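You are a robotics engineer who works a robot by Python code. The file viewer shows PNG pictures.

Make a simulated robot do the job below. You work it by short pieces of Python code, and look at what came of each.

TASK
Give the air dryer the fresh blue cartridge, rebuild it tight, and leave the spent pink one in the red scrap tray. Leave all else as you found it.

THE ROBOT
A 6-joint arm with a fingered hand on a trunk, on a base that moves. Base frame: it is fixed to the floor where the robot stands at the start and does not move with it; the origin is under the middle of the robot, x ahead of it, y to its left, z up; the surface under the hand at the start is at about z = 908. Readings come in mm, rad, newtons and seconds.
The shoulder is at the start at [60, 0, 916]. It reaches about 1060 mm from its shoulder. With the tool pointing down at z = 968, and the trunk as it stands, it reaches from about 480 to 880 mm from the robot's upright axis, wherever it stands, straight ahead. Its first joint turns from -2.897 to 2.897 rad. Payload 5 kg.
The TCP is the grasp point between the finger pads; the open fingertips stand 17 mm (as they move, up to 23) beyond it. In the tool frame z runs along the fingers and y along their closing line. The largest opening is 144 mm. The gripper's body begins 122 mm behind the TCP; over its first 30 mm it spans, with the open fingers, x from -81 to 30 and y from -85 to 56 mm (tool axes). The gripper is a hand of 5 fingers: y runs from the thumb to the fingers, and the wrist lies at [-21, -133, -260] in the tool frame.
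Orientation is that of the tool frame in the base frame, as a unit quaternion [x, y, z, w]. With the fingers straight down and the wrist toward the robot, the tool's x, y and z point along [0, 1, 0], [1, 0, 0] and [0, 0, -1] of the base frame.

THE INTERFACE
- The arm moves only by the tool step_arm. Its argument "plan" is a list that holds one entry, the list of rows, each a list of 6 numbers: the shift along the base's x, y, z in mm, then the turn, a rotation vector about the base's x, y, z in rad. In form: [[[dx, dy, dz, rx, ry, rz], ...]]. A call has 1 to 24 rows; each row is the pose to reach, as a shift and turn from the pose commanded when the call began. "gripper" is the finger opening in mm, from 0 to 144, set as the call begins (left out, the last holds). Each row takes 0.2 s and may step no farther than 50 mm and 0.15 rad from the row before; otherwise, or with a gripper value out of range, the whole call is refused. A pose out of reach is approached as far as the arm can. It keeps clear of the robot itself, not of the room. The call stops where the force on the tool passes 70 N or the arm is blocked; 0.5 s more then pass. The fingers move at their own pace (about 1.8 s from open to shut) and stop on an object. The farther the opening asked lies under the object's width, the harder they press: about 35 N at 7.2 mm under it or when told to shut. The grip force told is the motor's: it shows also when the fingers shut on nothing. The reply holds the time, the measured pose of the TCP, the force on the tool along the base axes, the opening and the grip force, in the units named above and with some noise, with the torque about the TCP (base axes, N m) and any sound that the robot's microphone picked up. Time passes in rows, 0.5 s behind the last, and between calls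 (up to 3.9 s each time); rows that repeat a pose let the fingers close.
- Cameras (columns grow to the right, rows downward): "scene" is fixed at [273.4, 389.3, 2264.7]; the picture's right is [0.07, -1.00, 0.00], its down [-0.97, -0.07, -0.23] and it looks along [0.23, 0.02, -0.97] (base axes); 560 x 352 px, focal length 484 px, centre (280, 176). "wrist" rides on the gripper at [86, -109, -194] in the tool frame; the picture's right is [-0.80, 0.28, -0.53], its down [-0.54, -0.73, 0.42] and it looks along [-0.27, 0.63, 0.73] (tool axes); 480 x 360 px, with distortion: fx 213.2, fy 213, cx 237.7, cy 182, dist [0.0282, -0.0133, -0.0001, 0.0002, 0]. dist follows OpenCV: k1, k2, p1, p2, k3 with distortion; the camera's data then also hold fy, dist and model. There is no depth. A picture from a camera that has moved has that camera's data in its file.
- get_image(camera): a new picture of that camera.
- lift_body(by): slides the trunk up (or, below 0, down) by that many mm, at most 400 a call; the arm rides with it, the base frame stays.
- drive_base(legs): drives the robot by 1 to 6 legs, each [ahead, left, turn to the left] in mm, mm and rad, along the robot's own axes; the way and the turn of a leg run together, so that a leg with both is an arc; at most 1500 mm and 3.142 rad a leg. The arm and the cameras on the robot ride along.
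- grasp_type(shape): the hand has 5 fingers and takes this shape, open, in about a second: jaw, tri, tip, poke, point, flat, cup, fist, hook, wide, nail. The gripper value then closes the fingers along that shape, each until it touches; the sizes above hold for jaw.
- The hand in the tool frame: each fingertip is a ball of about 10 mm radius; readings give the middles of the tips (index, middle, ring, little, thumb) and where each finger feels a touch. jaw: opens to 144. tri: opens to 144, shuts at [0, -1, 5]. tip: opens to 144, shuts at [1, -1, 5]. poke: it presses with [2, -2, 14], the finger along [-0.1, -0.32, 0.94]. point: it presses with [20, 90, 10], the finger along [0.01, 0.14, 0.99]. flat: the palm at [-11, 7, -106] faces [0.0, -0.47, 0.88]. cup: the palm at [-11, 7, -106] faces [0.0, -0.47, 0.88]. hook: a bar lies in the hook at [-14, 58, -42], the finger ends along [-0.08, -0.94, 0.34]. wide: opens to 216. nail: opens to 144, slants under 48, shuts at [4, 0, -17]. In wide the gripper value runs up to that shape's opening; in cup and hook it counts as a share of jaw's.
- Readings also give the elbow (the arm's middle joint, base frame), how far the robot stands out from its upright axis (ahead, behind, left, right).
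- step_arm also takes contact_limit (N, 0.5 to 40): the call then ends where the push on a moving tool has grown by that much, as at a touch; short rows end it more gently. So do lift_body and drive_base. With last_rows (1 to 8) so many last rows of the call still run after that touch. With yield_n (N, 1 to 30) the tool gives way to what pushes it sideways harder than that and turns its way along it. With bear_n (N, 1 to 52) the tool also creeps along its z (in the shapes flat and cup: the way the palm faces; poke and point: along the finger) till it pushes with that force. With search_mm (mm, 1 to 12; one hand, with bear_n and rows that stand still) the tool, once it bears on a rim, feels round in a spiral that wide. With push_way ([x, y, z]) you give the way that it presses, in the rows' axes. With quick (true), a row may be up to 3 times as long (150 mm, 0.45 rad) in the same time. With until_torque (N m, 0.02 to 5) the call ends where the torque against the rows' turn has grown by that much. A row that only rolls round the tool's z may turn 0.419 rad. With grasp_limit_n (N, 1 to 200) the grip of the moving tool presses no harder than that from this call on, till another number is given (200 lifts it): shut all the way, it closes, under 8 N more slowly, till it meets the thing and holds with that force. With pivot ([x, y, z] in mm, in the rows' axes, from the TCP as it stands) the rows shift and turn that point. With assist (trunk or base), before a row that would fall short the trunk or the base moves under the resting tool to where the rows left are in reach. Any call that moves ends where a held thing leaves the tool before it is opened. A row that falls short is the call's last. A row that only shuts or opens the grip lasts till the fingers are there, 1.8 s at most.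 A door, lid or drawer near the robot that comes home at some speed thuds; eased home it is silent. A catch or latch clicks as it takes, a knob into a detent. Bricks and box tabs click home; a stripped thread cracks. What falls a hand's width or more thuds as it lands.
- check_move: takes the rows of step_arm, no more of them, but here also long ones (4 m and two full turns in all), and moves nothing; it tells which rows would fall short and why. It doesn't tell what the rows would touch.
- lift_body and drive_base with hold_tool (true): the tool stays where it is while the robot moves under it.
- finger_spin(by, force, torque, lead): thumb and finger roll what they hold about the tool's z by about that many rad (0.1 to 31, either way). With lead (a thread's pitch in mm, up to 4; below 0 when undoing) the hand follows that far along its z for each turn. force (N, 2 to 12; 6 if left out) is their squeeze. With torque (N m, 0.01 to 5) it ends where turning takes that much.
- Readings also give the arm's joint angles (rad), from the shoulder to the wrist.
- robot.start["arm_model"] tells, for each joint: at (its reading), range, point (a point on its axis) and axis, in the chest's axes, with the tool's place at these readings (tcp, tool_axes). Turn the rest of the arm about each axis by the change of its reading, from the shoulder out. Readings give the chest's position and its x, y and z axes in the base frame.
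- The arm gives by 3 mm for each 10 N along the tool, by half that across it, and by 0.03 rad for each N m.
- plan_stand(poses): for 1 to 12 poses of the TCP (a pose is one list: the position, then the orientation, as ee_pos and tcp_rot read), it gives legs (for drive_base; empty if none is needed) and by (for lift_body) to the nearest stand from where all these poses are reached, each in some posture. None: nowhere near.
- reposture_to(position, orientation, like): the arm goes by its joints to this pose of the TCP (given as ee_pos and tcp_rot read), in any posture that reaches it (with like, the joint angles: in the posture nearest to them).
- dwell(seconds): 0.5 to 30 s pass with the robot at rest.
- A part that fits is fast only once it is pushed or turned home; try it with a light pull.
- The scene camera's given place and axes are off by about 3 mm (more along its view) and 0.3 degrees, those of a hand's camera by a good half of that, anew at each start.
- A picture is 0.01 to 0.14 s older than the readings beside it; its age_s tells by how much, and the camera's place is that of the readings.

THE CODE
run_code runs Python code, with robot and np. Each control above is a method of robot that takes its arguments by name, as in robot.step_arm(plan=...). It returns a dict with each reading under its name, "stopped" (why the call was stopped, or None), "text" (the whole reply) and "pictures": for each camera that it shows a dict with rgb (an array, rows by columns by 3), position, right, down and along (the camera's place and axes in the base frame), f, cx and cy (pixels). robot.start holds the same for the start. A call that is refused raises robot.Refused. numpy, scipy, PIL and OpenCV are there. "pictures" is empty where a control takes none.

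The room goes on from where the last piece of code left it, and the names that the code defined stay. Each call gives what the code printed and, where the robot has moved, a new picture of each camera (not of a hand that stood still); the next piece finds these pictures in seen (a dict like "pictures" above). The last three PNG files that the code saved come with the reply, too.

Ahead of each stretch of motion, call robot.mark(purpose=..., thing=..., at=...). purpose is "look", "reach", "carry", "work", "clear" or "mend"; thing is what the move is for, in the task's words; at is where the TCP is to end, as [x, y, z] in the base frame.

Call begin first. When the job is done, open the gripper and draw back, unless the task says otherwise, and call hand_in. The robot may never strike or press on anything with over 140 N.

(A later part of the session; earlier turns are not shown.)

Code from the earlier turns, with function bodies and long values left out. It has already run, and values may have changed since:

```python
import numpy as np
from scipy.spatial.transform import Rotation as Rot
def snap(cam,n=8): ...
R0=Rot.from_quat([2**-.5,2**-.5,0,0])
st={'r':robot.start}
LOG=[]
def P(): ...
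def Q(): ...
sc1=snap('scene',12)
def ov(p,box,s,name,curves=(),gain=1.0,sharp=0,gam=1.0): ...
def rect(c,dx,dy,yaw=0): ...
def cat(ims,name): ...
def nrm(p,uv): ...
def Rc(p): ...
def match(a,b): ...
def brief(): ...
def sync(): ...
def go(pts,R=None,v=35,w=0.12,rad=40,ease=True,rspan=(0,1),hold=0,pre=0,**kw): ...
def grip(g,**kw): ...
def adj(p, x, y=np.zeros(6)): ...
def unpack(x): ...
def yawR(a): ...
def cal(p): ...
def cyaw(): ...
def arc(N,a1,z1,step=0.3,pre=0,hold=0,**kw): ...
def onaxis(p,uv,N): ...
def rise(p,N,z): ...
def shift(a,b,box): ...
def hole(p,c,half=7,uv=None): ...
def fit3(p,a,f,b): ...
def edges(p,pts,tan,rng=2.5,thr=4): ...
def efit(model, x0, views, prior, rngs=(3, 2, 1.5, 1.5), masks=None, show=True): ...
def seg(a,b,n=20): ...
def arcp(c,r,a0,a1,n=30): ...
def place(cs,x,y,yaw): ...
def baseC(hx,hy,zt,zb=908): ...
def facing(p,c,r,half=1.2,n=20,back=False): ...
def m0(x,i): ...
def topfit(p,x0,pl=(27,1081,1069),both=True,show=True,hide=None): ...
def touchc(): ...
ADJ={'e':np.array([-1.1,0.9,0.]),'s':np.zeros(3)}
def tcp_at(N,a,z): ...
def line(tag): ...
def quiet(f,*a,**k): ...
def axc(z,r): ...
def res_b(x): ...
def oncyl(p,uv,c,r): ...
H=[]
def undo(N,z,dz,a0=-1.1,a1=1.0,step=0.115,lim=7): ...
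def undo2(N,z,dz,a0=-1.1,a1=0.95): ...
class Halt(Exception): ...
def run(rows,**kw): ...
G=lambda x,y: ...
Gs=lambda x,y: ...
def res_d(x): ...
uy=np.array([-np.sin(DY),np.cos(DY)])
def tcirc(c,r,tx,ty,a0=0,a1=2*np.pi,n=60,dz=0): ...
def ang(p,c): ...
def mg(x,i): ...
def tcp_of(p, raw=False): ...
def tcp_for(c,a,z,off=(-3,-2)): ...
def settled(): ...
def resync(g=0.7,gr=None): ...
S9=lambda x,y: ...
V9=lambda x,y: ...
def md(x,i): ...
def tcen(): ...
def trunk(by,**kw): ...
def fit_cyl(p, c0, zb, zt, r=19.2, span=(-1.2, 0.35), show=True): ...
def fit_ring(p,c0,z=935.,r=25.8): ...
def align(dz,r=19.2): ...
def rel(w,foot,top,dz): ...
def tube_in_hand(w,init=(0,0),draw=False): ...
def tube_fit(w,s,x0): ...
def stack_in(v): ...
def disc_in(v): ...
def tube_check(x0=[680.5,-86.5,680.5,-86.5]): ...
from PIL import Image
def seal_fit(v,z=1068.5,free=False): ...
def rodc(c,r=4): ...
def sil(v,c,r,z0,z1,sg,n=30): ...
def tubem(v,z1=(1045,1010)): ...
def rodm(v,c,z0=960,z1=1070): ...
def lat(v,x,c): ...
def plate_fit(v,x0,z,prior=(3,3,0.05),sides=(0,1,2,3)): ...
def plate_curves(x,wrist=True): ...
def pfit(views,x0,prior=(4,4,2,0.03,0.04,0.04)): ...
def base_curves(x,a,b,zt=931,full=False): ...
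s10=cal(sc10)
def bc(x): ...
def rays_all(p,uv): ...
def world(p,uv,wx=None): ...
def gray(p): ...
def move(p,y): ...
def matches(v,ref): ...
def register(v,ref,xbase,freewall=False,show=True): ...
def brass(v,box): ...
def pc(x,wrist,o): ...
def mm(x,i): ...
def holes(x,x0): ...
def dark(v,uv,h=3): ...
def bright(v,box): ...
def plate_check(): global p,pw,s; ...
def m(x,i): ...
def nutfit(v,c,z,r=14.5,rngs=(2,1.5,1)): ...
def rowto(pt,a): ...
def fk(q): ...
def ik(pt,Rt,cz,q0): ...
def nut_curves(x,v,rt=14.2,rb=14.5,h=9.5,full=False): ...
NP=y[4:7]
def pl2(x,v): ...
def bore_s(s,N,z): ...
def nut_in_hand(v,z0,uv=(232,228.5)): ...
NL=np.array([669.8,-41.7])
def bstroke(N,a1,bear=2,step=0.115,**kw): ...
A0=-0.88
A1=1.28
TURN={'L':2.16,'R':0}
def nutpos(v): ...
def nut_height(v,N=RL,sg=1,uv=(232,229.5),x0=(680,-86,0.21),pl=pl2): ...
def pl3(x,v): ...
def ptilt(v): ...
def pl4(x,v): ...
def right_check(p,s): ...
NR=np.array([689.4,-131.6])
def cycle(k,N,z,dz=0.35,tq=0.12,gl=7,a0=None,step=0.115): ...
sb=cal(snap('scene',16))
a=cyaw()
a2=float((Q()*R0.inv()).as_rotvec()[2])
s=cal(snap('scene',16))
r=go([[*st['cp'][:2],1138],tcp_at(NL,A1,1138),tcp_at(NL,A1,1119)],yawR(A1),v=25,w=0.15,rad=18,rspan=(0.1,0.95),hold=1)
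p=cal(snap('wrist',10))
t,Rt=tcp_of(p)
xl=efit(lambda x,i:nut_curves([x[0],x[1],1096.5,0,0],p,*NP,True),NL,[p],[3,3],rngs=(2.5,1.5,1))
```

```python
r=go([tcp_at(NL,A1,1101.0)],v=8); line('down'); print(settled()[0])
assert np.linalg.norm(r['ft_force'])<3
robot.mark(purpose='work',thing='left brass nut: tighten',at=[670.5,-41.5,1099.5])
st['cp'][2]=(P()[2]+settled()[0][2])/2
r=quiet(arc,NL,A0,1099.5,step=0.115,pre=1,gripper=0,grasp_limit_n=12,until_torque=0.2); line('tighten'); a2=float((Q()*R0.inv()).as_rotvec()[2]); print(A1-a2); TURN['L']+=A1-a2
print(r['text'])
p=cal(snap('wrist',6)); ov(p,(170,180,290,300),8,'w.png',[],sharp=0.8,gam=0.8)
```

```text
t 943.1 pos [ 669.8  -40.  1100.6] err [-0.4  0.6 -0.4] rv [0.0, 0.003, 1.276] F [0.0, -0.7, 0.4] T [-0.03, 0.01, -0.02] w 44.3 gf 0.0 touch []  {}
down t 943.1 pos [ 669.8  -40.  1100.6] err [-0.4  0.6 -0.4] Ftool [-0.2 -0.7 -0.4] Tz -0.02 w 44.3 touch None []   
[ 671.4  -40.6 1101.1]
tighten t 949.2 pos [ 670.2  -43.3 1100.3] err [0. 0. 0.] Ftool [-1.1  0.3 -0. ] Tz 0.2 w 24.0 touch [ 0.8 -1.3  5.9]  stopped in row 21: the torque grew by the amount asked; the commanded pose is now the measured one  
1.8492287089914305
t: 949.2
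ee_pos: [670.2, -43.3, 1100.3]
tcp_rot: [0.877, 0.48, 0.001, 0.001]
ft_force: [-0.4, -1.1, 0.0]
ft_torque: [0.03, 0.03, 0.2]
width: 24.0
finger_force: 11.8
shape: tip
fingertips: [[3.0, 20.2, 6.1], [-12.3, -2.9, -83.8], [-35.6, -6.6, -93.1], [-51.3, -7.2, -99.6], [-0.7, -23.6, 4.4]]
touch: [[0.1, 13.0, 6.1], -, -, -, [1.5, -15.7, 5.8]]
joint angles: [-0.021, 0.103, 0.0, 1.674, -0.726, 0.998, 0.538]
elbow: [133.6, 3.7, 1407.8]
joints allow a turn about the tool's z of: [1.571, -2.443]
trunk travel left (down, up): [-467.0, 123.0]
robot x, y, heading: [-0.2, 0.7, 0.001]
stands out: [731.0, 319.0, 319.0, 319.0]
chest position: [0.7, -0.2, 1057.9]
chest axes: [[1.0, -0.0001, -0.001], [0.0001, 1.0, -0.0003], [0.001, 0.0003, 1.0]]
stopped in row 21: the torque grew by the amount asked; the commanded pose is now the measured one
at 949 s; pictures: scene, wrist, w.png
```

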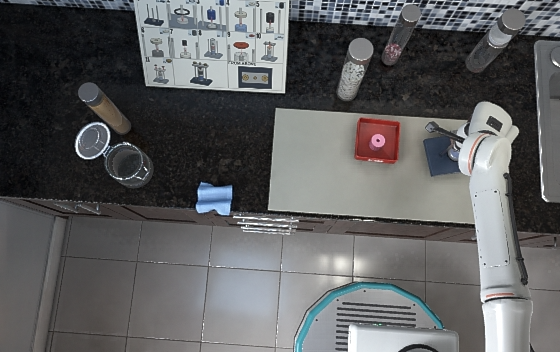

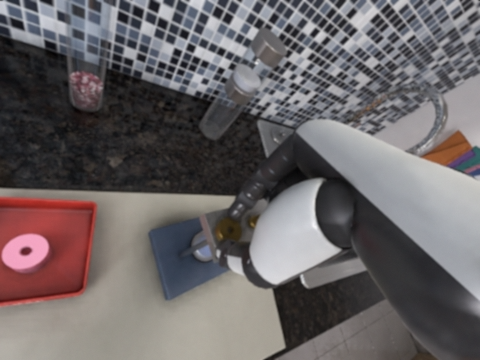

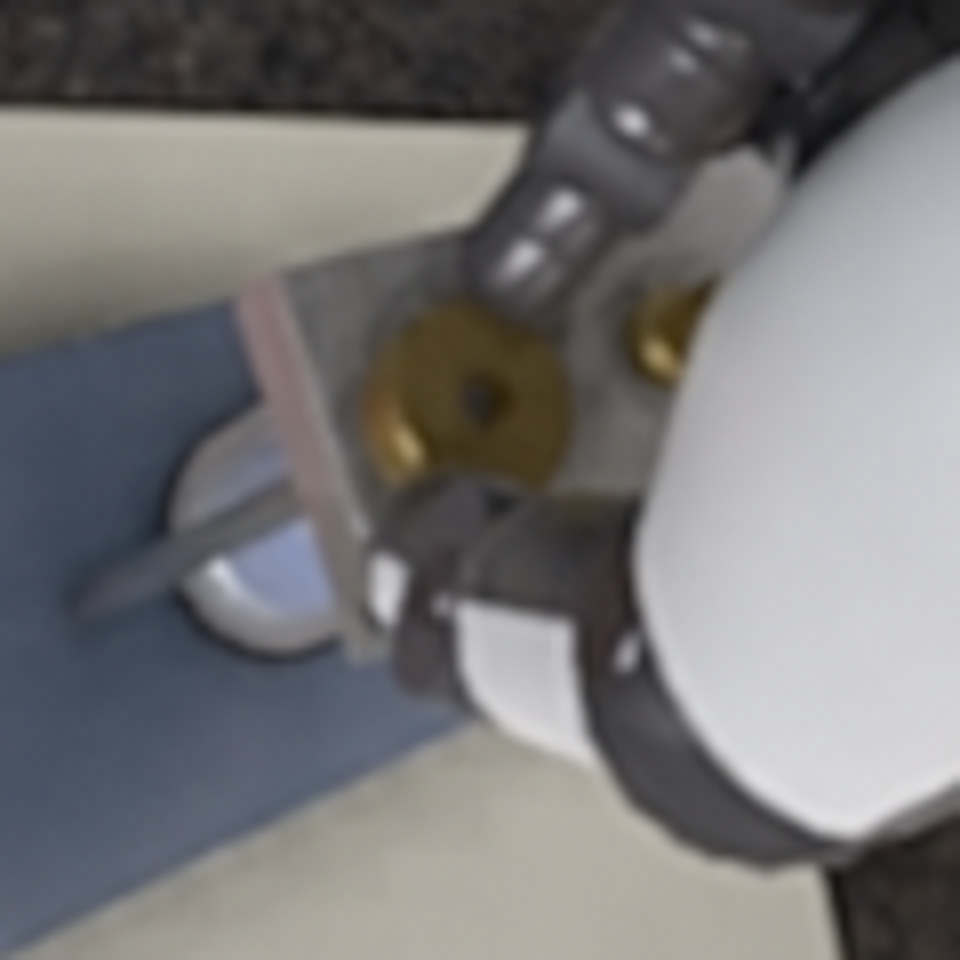

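```python
sb=cal(snap('scene',16))
a=cyaw(); st['cp']=np.r_[(settled()[0][:2]+P()[:2]+tcp_at(NL,a,0)[:2])/3,1100.0]; st['cq']=yawR(a); print(a,st['cp'])
r=quiet(arc,NL,A0,1099.9,step=0.05,until_torque=0.07); line('nip'); a2=float((Q()*R0.inv()).as_rotvec()[2]); print(a2-a); TURN['L']+=a-a2
print(r['text'],TURN)
s=cal(snap('scene',16)); print(shift(sb,s,(420,132,438,180)),shift(s10,s,(420,132,438,180)))
print([(r_['t'],round((Rot.from_quat(r_['tcp_rot'])*R0.inv()).as_rotvec()[2],2),r_['finger_force'],r_['ft_torque'][2],r_.get('mean force',[0,0,0])[2]) for r_ in LOG if 214<r_['t']<352 and r_['finger_force']>1])
```

```text
-0.5692287089914306 [ 670.6  -42.6 1100. ]
nip t 951.3 pos [ 672.2  -42.2 1101. ] err [1.3 0.8 1.1] Ftool [ 2.4 -0.4 -1.6] Tz 0.1 w 24.8 touch [ 1.4 -1.8  6.8]    
-0.31443882546587854
t: 951.3
ee_pos: [672.2, -42.2, 1101.0]
tcp_rot: [0.942, 0.337, 0.004, 0.001]
ft_force: [1.6, 1.8, 1.6]
ft_torque: [0.06, -0.02, 0.1]
width: 24.8
finger_force: 11.9
shape: tip
fingertips: [[0.8, 20.1, 6.7], [-12.3, -2.9, -83.8], [-35.6, -6.6, -93.1], [-51.3, -7.2, -99.6], [2.7, -23.6, 3.8]]
touch: [[1.4, 12.5, 7.2], -, -, -, [1.3, -16.2, 6.4]]
joint angles: [-0.091, 0.173, 0.0, 1.588, -0.953, 1.244, 0.848]
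elbow: [157.0, 7.8, 1402.3]
joints allow a turn about the tool's z of: [1.222, -2.618]
trunk travel left (down, up): [-467.0, 123.0]
robot x, y, heading: [-0.2, 0.7, 0.001]
stands out: [730.0, 319.0, 319.0, 319.0]
chest position: [0.8, 0.1, 1057.9]
chest axes: [[1.0, -0.0001, -0.001], [0.0001, 1.0, -0.0006], [0.001, 0.0006, 1.0]] {'L': 28.096414452283597, 'R': 28.107372142839825}
[-0.03999999910593033, 0.019999999552965164] [0.0, -0.25999999046325684]
[(215.4, np.float64(-1.1), 8.1, -0.06, 0.16), (220.7, np.float64(0.68), 3.7, 0.01, 0), (222.2, np.float64(1.0), 4.3, -0.01, 0), (232.4, np.float64(1.0), 7.4, -0.03, 0), (242.4, np.float64(1.0), 6.9, -0.01, 0), (252.6, np.float64(1.0), 6.9, -0.05, 0), (262.9, np.float64(1.0), 7.4, -0.05, 0), (273.2, np.float64(1.0), 7.1, 0.02, 0), (284.2, np.float64(1.0), 7.3, -0.04, 0), (294.4, np.float64(1.0), 7.1, -0.02, 0), (304.4, np.float64(0.95), 7.0, -0.04, 0), (304.9, np.float64(0.95), 7.3, 0.0, -3.0), (315.3, np.float64(0.95), 6.9, 0.0, 0), (315.7, np.float64(0.95), 7.3, -0.06, -4.3), (326.6, np.float64(0.94), 6.6, 0.0, 0), (327.1, np.float64(0.95), 7.2, -0.04, -3.65), (338.1, np.float64(0.95), 7.0, -0.05, 0), (338.5, np.float64(0.95), 7.1, -0.07, -4.46), (349.6, np.float64(0.95), 3.6, -0.01, 0), (350.1, np.float64(0.95), 3.4, 0.01, -0.58), (351.9, np.float64(0.8), 3.8, 0.03, 0)]
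at 951 s; pictures: scene, wrist
```

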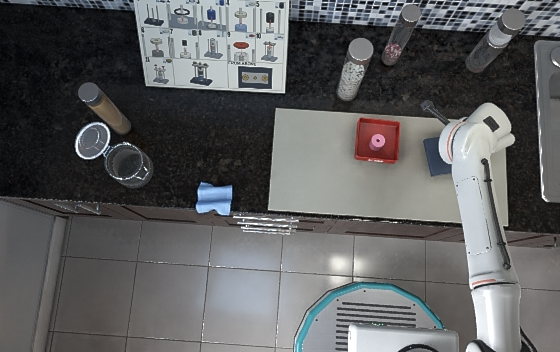

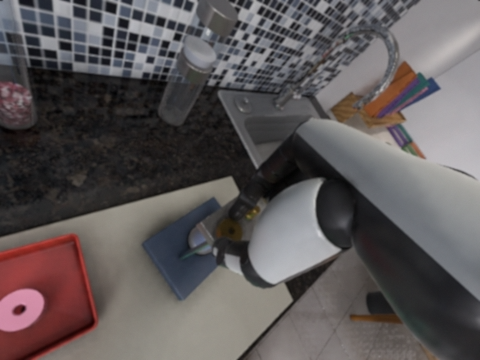

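```python
robot.mark(purpose='mend',thing='left brass nut: new grip after a slip, tighten',at=[671,-42,1099])
st['cp']=st['cp']+[0.3,0.4,0.9]
r=quiet(arc,NL,0.0,1099.3,step=0.18,pre=1,gripper=41); line('back')
assert np.linalg.norm(r['ft_force'])<3
p=cal(snap('wrist',8)); t,Rt=tcp_of(p)
xl=efit(lambda x,i:nut_curves([x[0],x[1],1096.3,0,0],p,*NP,True),NL,[p],[3,3],rngs=(2.5,1.5,1)); e=Rt.inv().apply(np.r_[xl,1096.3]-t); print(t,'in tool',e)
ov(p,(170,180,290,300),8,'w.png',nut_curves([*xl,1096.3,0,0],p,*NP,True),sharp=0.8,gam=0.8)
```

```text
back t 954.2 pos [ 671.9  -42.8 1098. ] err [ 0.7 -0.9 -1.3] Ftool [-0.5 -0.4 -0.2] Tz 0.02 w 41.9 touch None []   
fit [670.421, -40.372] n [86] med px 0.17
[ 673.1  -41.6 1098. ] in tool [ 1.2 -2.7  1.7]
at 954 s; pictures: scene, wrist, w.png
```

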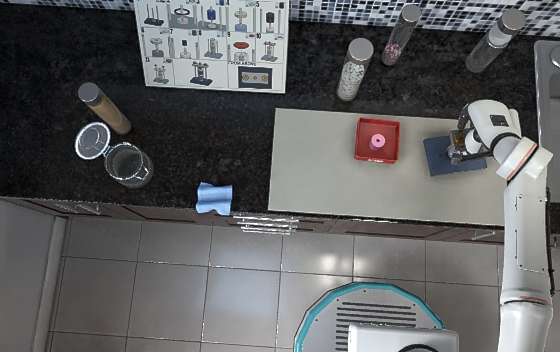

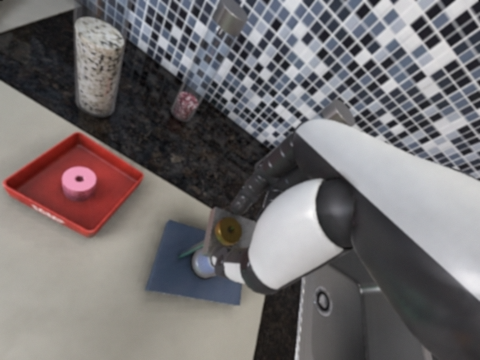

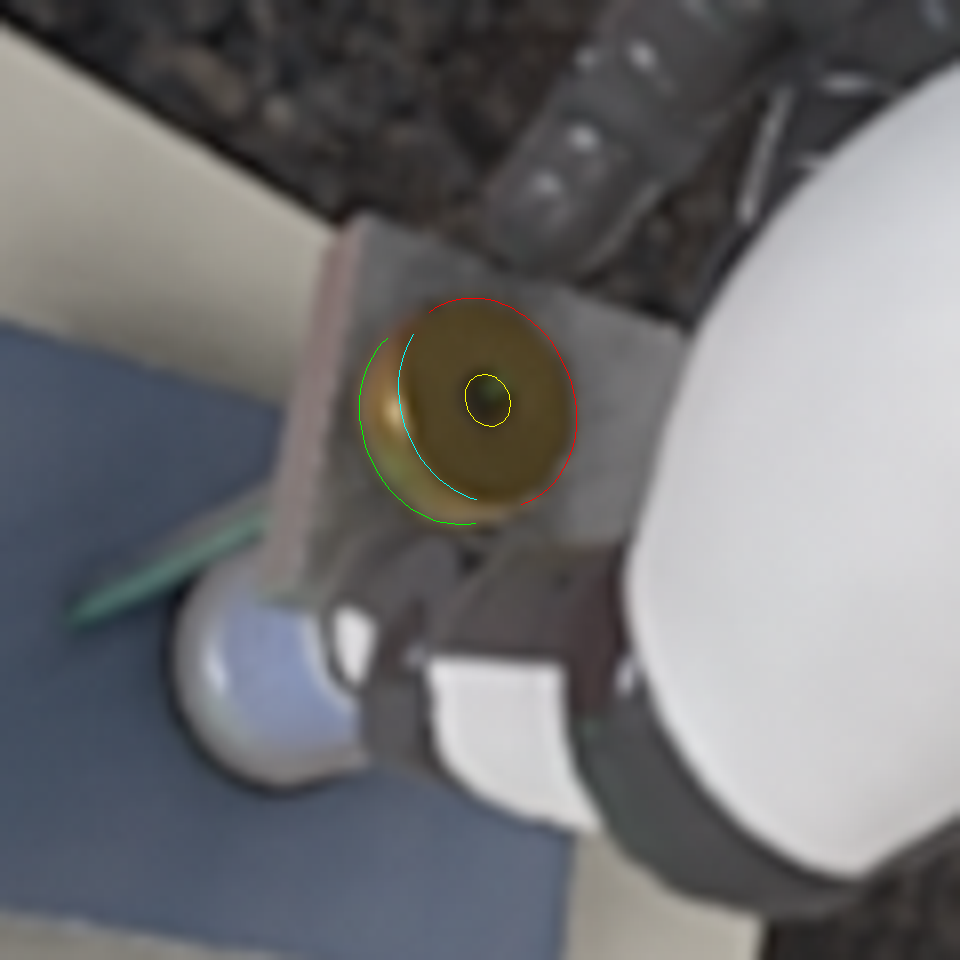

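```python
sb=cal(snap('scene',16))
d=np.array([-0.8,0.7,0.6])
rows=[[*d,0,0,0]]*8
r=run(rows,gripper=0,grasp_limit_n=12); line('grip')
assert np.linalg.norm(r['ft_force'])<5
NL2=st['cp'][:2]-(tcp_at(np.zeros(2),0.0,0)[:2])
r=quiet(arc,NL2,-0.7,st['cp'][2],step=0.05,until_torque=0.21); line('tighten'); print(float((Q()*R0.inv()).as_rotvec()[2])); print(r['text'])
s=cal(snap('scene',16)); print(shift(sb,s,(420,132,438,180)))
```

```text
t 956.2 pos [ 671.5  -41.3 1099.7] err [ 1.1 -0.1 -0.2] rv [0.006, -0.006, 0.0] F [0.94, -0.06, 0.1] T [-0.05, -0.03, 0.0] w 23.5 gf 11.8 touch [(0, [0.3, 13.0, 5.9]), (4, [1.5, -16.2, 3.6])]  {}
grip t 956.2 pos [ 671.5  -41.3 1099.7] err [ 1.1 -0.1 -0.2] Ftool [0.5 2.6 0.2] Tz 0.0 w 23.5 touch [ 0.9 -1.6  4.8]    
tighten t 963.0 pos [ 670.7  -41.1 1099.6] err [0. 0. 0.] Ftool [-1.1  2.2 -0.7] Tz 0.22 w 23.5 touch [ 0.  -1.4  6.1]  stopped in row 18: the torque grew by the amount asked; the commanded pose is now the measured one  
-0.6792903206918655
t: 963.0
ee_pos: [670.7, -41.1, 1099.6]
tcp_rot: [0.902, 0.431, 0.002, 0.001]
ft_force: [1.0, -2.2, 0.7]
ft_torque: [0.01, -0.02, 0.22]
width: 23.5
finger_force: 11.8
shape: tip
fingertips: [[0.7, 20.1, 6.8], [-12.9, -3.9, -83.7], [-35.9, -7.1, -92.9], [-51.3, -7.9, -99.9], [-0.4, -25.3, 4.6]]
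touch: [[-0.4, 12.8, 6.3], -, -, -, [0.4, -15.6, 5.9]]
joint angles: [-0.049, 0.122, 0.0, 1.653, -0.819, 1.077, 0.668]
elbow: [142.6, 2.3, 1403.9]
joints allow a turn about the tool's z of: [1.396, -2.443]
trunk travel left (down, up): [-467.0, 123.0]
robot x, y, heading: [-0.2, 0.7, 0.001]
stands out: [731.0, 319.0, 319.0, 319.0]
chest position: [0.8, -0.2, 1057.9]
chest axes: [[1.0, -0.0001, -0.001], [0.0001, 1.0, -0.0003], [0.001, 0.0003, 1.0]]
stopped in row 18: the torque grew by the amount asked; the commanded pose is now the measured one
[-0.07000000029802322, 0.009999999776482582]
at 963 s; pictures: scene, wrist
```

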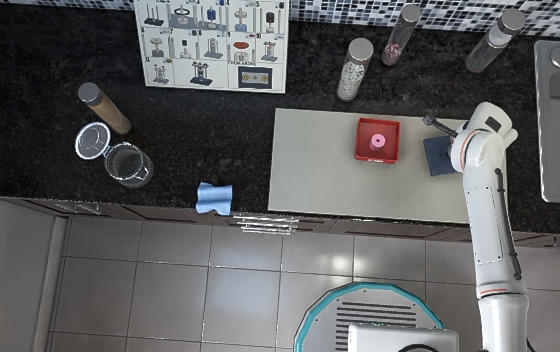

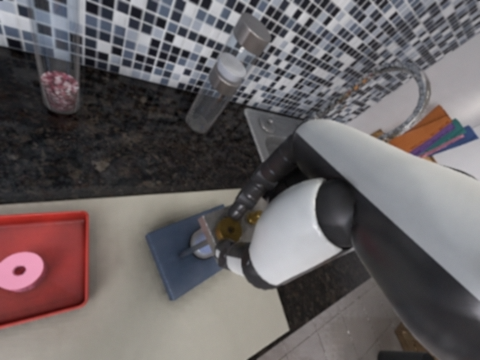

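```python
robot.mark(purpose='clear',thing='air dryer, rebuilt',at=[520,-150,1150])
r=grip(44); line('open')
assert np.linalg.norm(r['ft_force'])<3
r=go([[*st['cp'][:2],1150],[520,-150,1150]],yawR(0),v=28,w=0.12,rad=30,rspan=(0.2,1))
p=cal(snap('wrist',16)); s=cal(snap('scene',30))
Image.fromarray(p['rgb'].clip(0,255).astype(np.uint8)).resize((1200,900),Image.LANCZOS).save('w.png')
cat([ov(cal(sc1),(0,0,560,352),1.6,None),ov(s,(0,0,560,352),1.6,None)],'w2.png')
```

```text
t 964.5 pos [ 670.5  -40.8 1099.6] err [-0.2  0.3  0. ] rv [0.0, -0.006, -0.686] F [0.35, -0.15, 0.03] T [0.02, -0.01, 0.0] w 47.9 gf 0.0 touch []  {}
open t 964.5 pos [ 670.5  -40.8 1099.6] err [-0.2  0.3  0. ] Ftool [ 0.6 -0.8  0.7] Tz 0.0 w 47.9 touch None []   
t 967.9 pos [ 519.7 -151.2 1153. ] err [-0.3 -1.2  3. ] rv [-0.001, -0.001, -0.006] F [0.7, -0.1, -0.4] T [0.04, 0.0, 0.04] w 47.7 gf 0.1 touch []  {}
at 968 s; pictures: scene, wrist, w.png, w2.png
```

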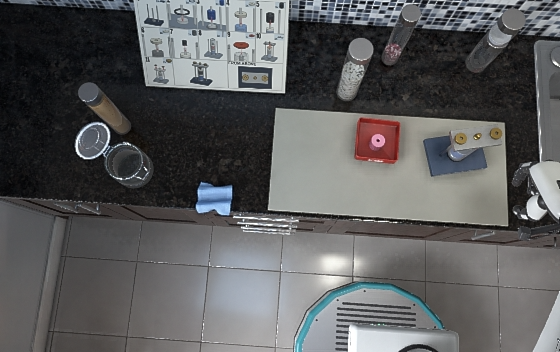

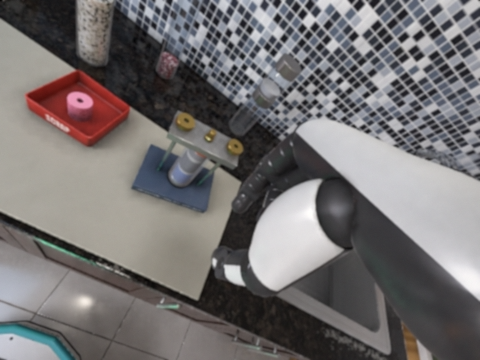

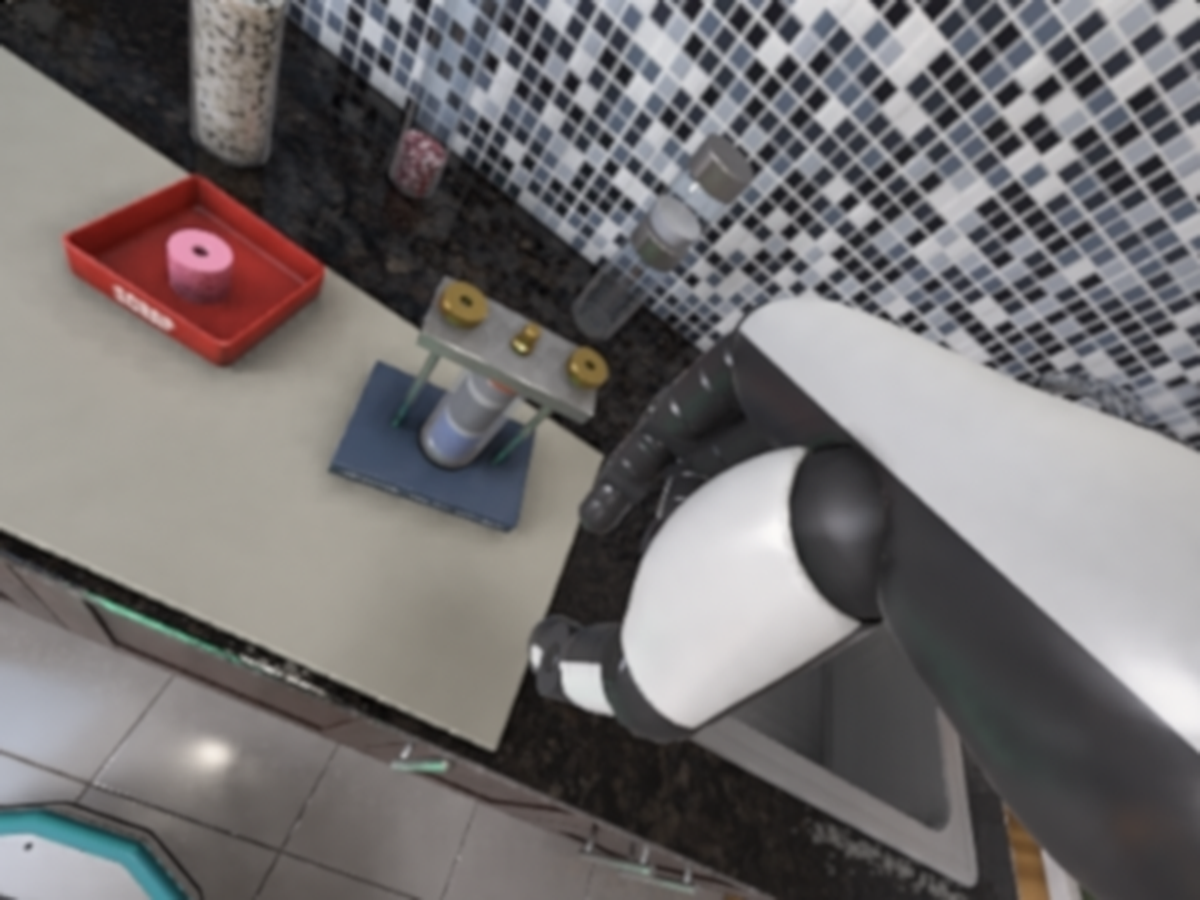

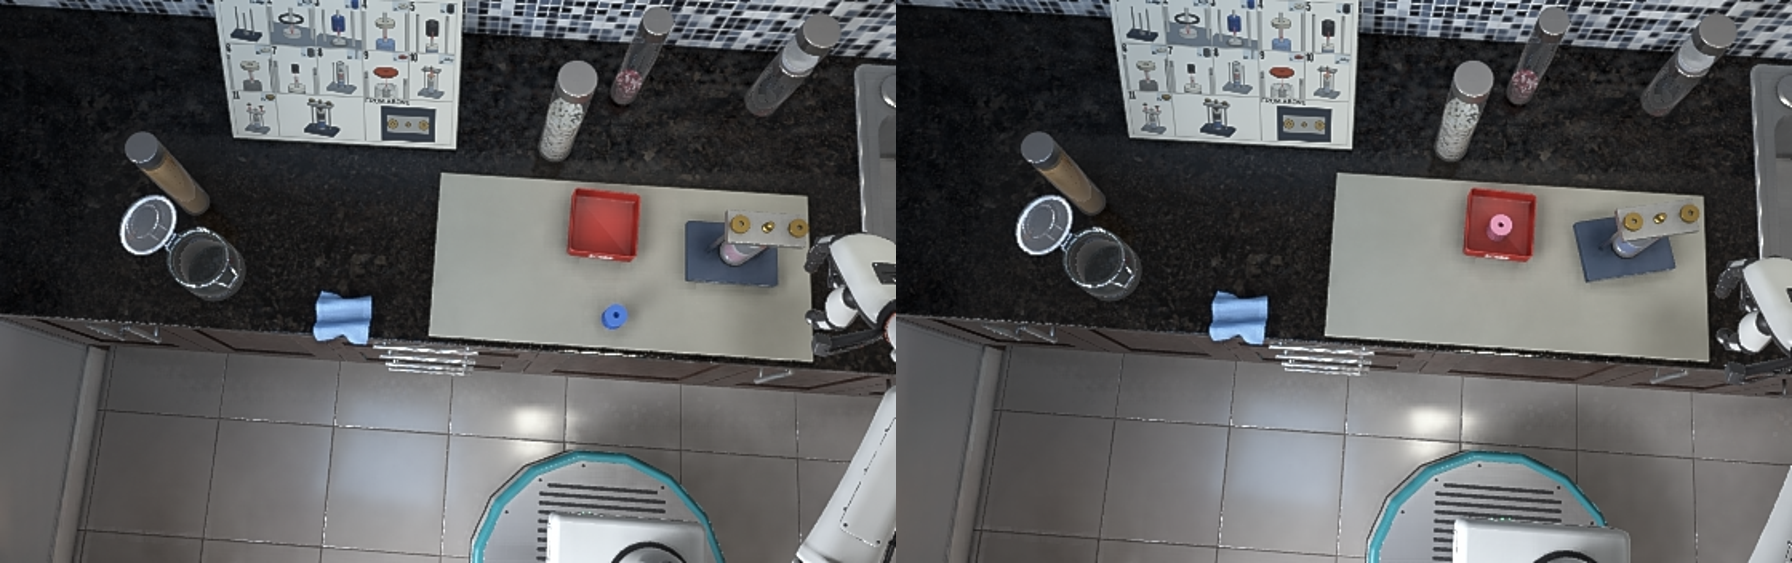

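```python
def mb(x,i):
    q=rect([x[0],x[1],931],2*x[3],2*x[4],x[2]); return [seg(q[8*k]+(q[8*k+7]-q[8*k])*0.05,q[8*k]+(q[8*k+7]-q[8*k])*0.95,40) for k in (1,2,3)]
b0=efit(mb,[666,-92,0,56,80],[cal(sc1)],[3,3,0.03,0.01,0.01],rngs=(1.5,1.5,1.2,1)); b1=efit(mb,[678,-86,0.22,56,80],[s],[3,3,0.03,0.01,0.01],rngs=(1.5,1.5,1.2,1))
print('dryer moved',np.linalg.norm(b1[:2]-b0[:2]).round(1),'mm, turned',np.degrees(b1[2]-b0[2]).round(1))
def pl5(x):
    Rp=Rot.from_rotvec([0,0,x[3]])*Rot.from_rotvec([x[4],x[5],0]); c=np.array(x[:3]); T=lambda q:Rp.apply(q)+c; a,b=27.4,62
    return [T(q) for q in [seg([-a,b-3,0],[-a,-b+3,0],50),seg([-a,b-3,-13],[-a,-b+3,-13],40),seg([-a+3,b,0],[a-3,b,0],20),seg([a,25,0],[a,12,0],8),seg([a,-12,0],[a,-25,0],8)]]
x=efit(lambda x,i:pl5(x),[680,-86,1081,0.217,0,0],[p],[4,4,3,0.03,0.08,0.005],rngs=(2.5,1.5,1))
zs=[efit(lambda y,i:nut_curves([*y,0,0],p,*NP,True),[*(x[:2]+k*46*uy[:2]),1096.5],[p],[0.2,0.2,3],rngs=(2,1.5,1)) for k in (1,-1)]
cat([ov(p,(125,100,260,220),7,None,[],sharp=1.0,gam=0.8),ov(s,(415,118,510,185),10,None,[],sharp=0.4,gam=0.85)],'w.png')
print([ (r_['t'],k,v) for r_ in LOG for k,v in r_.items() if 'sound' in k or 'heard' in k or 'micro' in k])
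```

```text
fit [665.206, -91.659, -0.007, 56.0, 80.0] n [62] med px 0.08
fit [681.026, -86.17, 0.224, 56.0, 80.0] n [99] med px 0.1
dryer moved 16.7 mm, turned 13.2
fit [683.71, -83.234, 1078.167, 0.189, -0.021, -0.05] n [112] med px 0.12
fit [673.887, -40.464, 1093.91] n [65] med px 0.25
fit [693.344, -131.261, 1095.112] n [73] med px 0.27
[]
at 968 s; pictures: w.png
```

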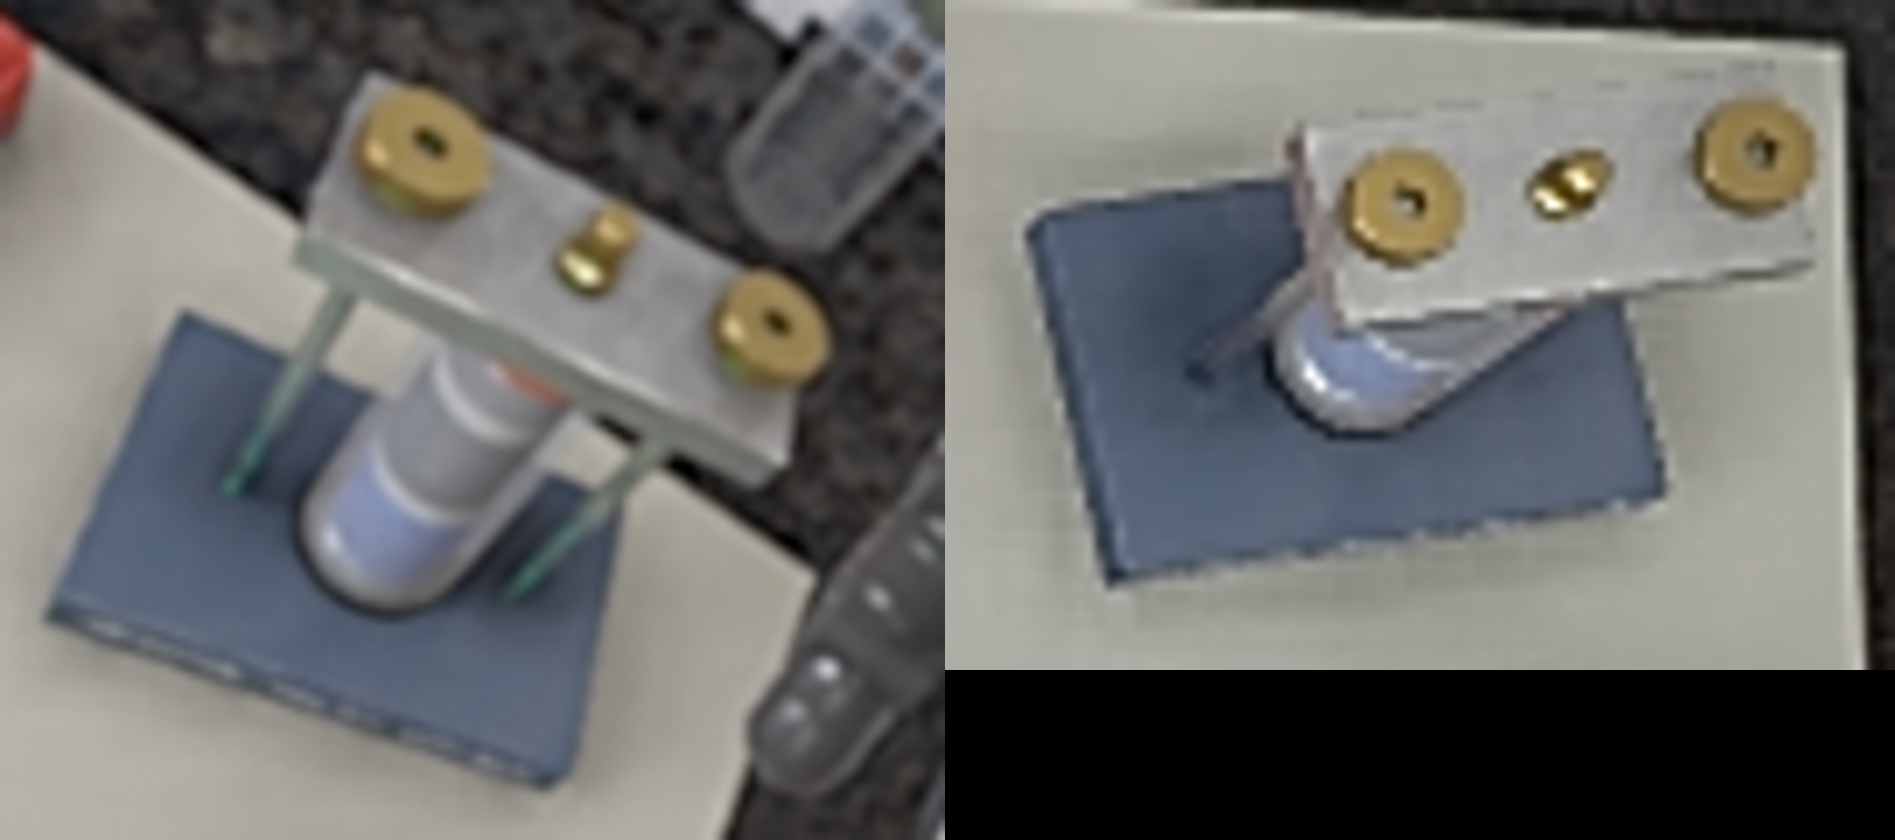

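Request:
hand_in()

```text
Handed in.
```

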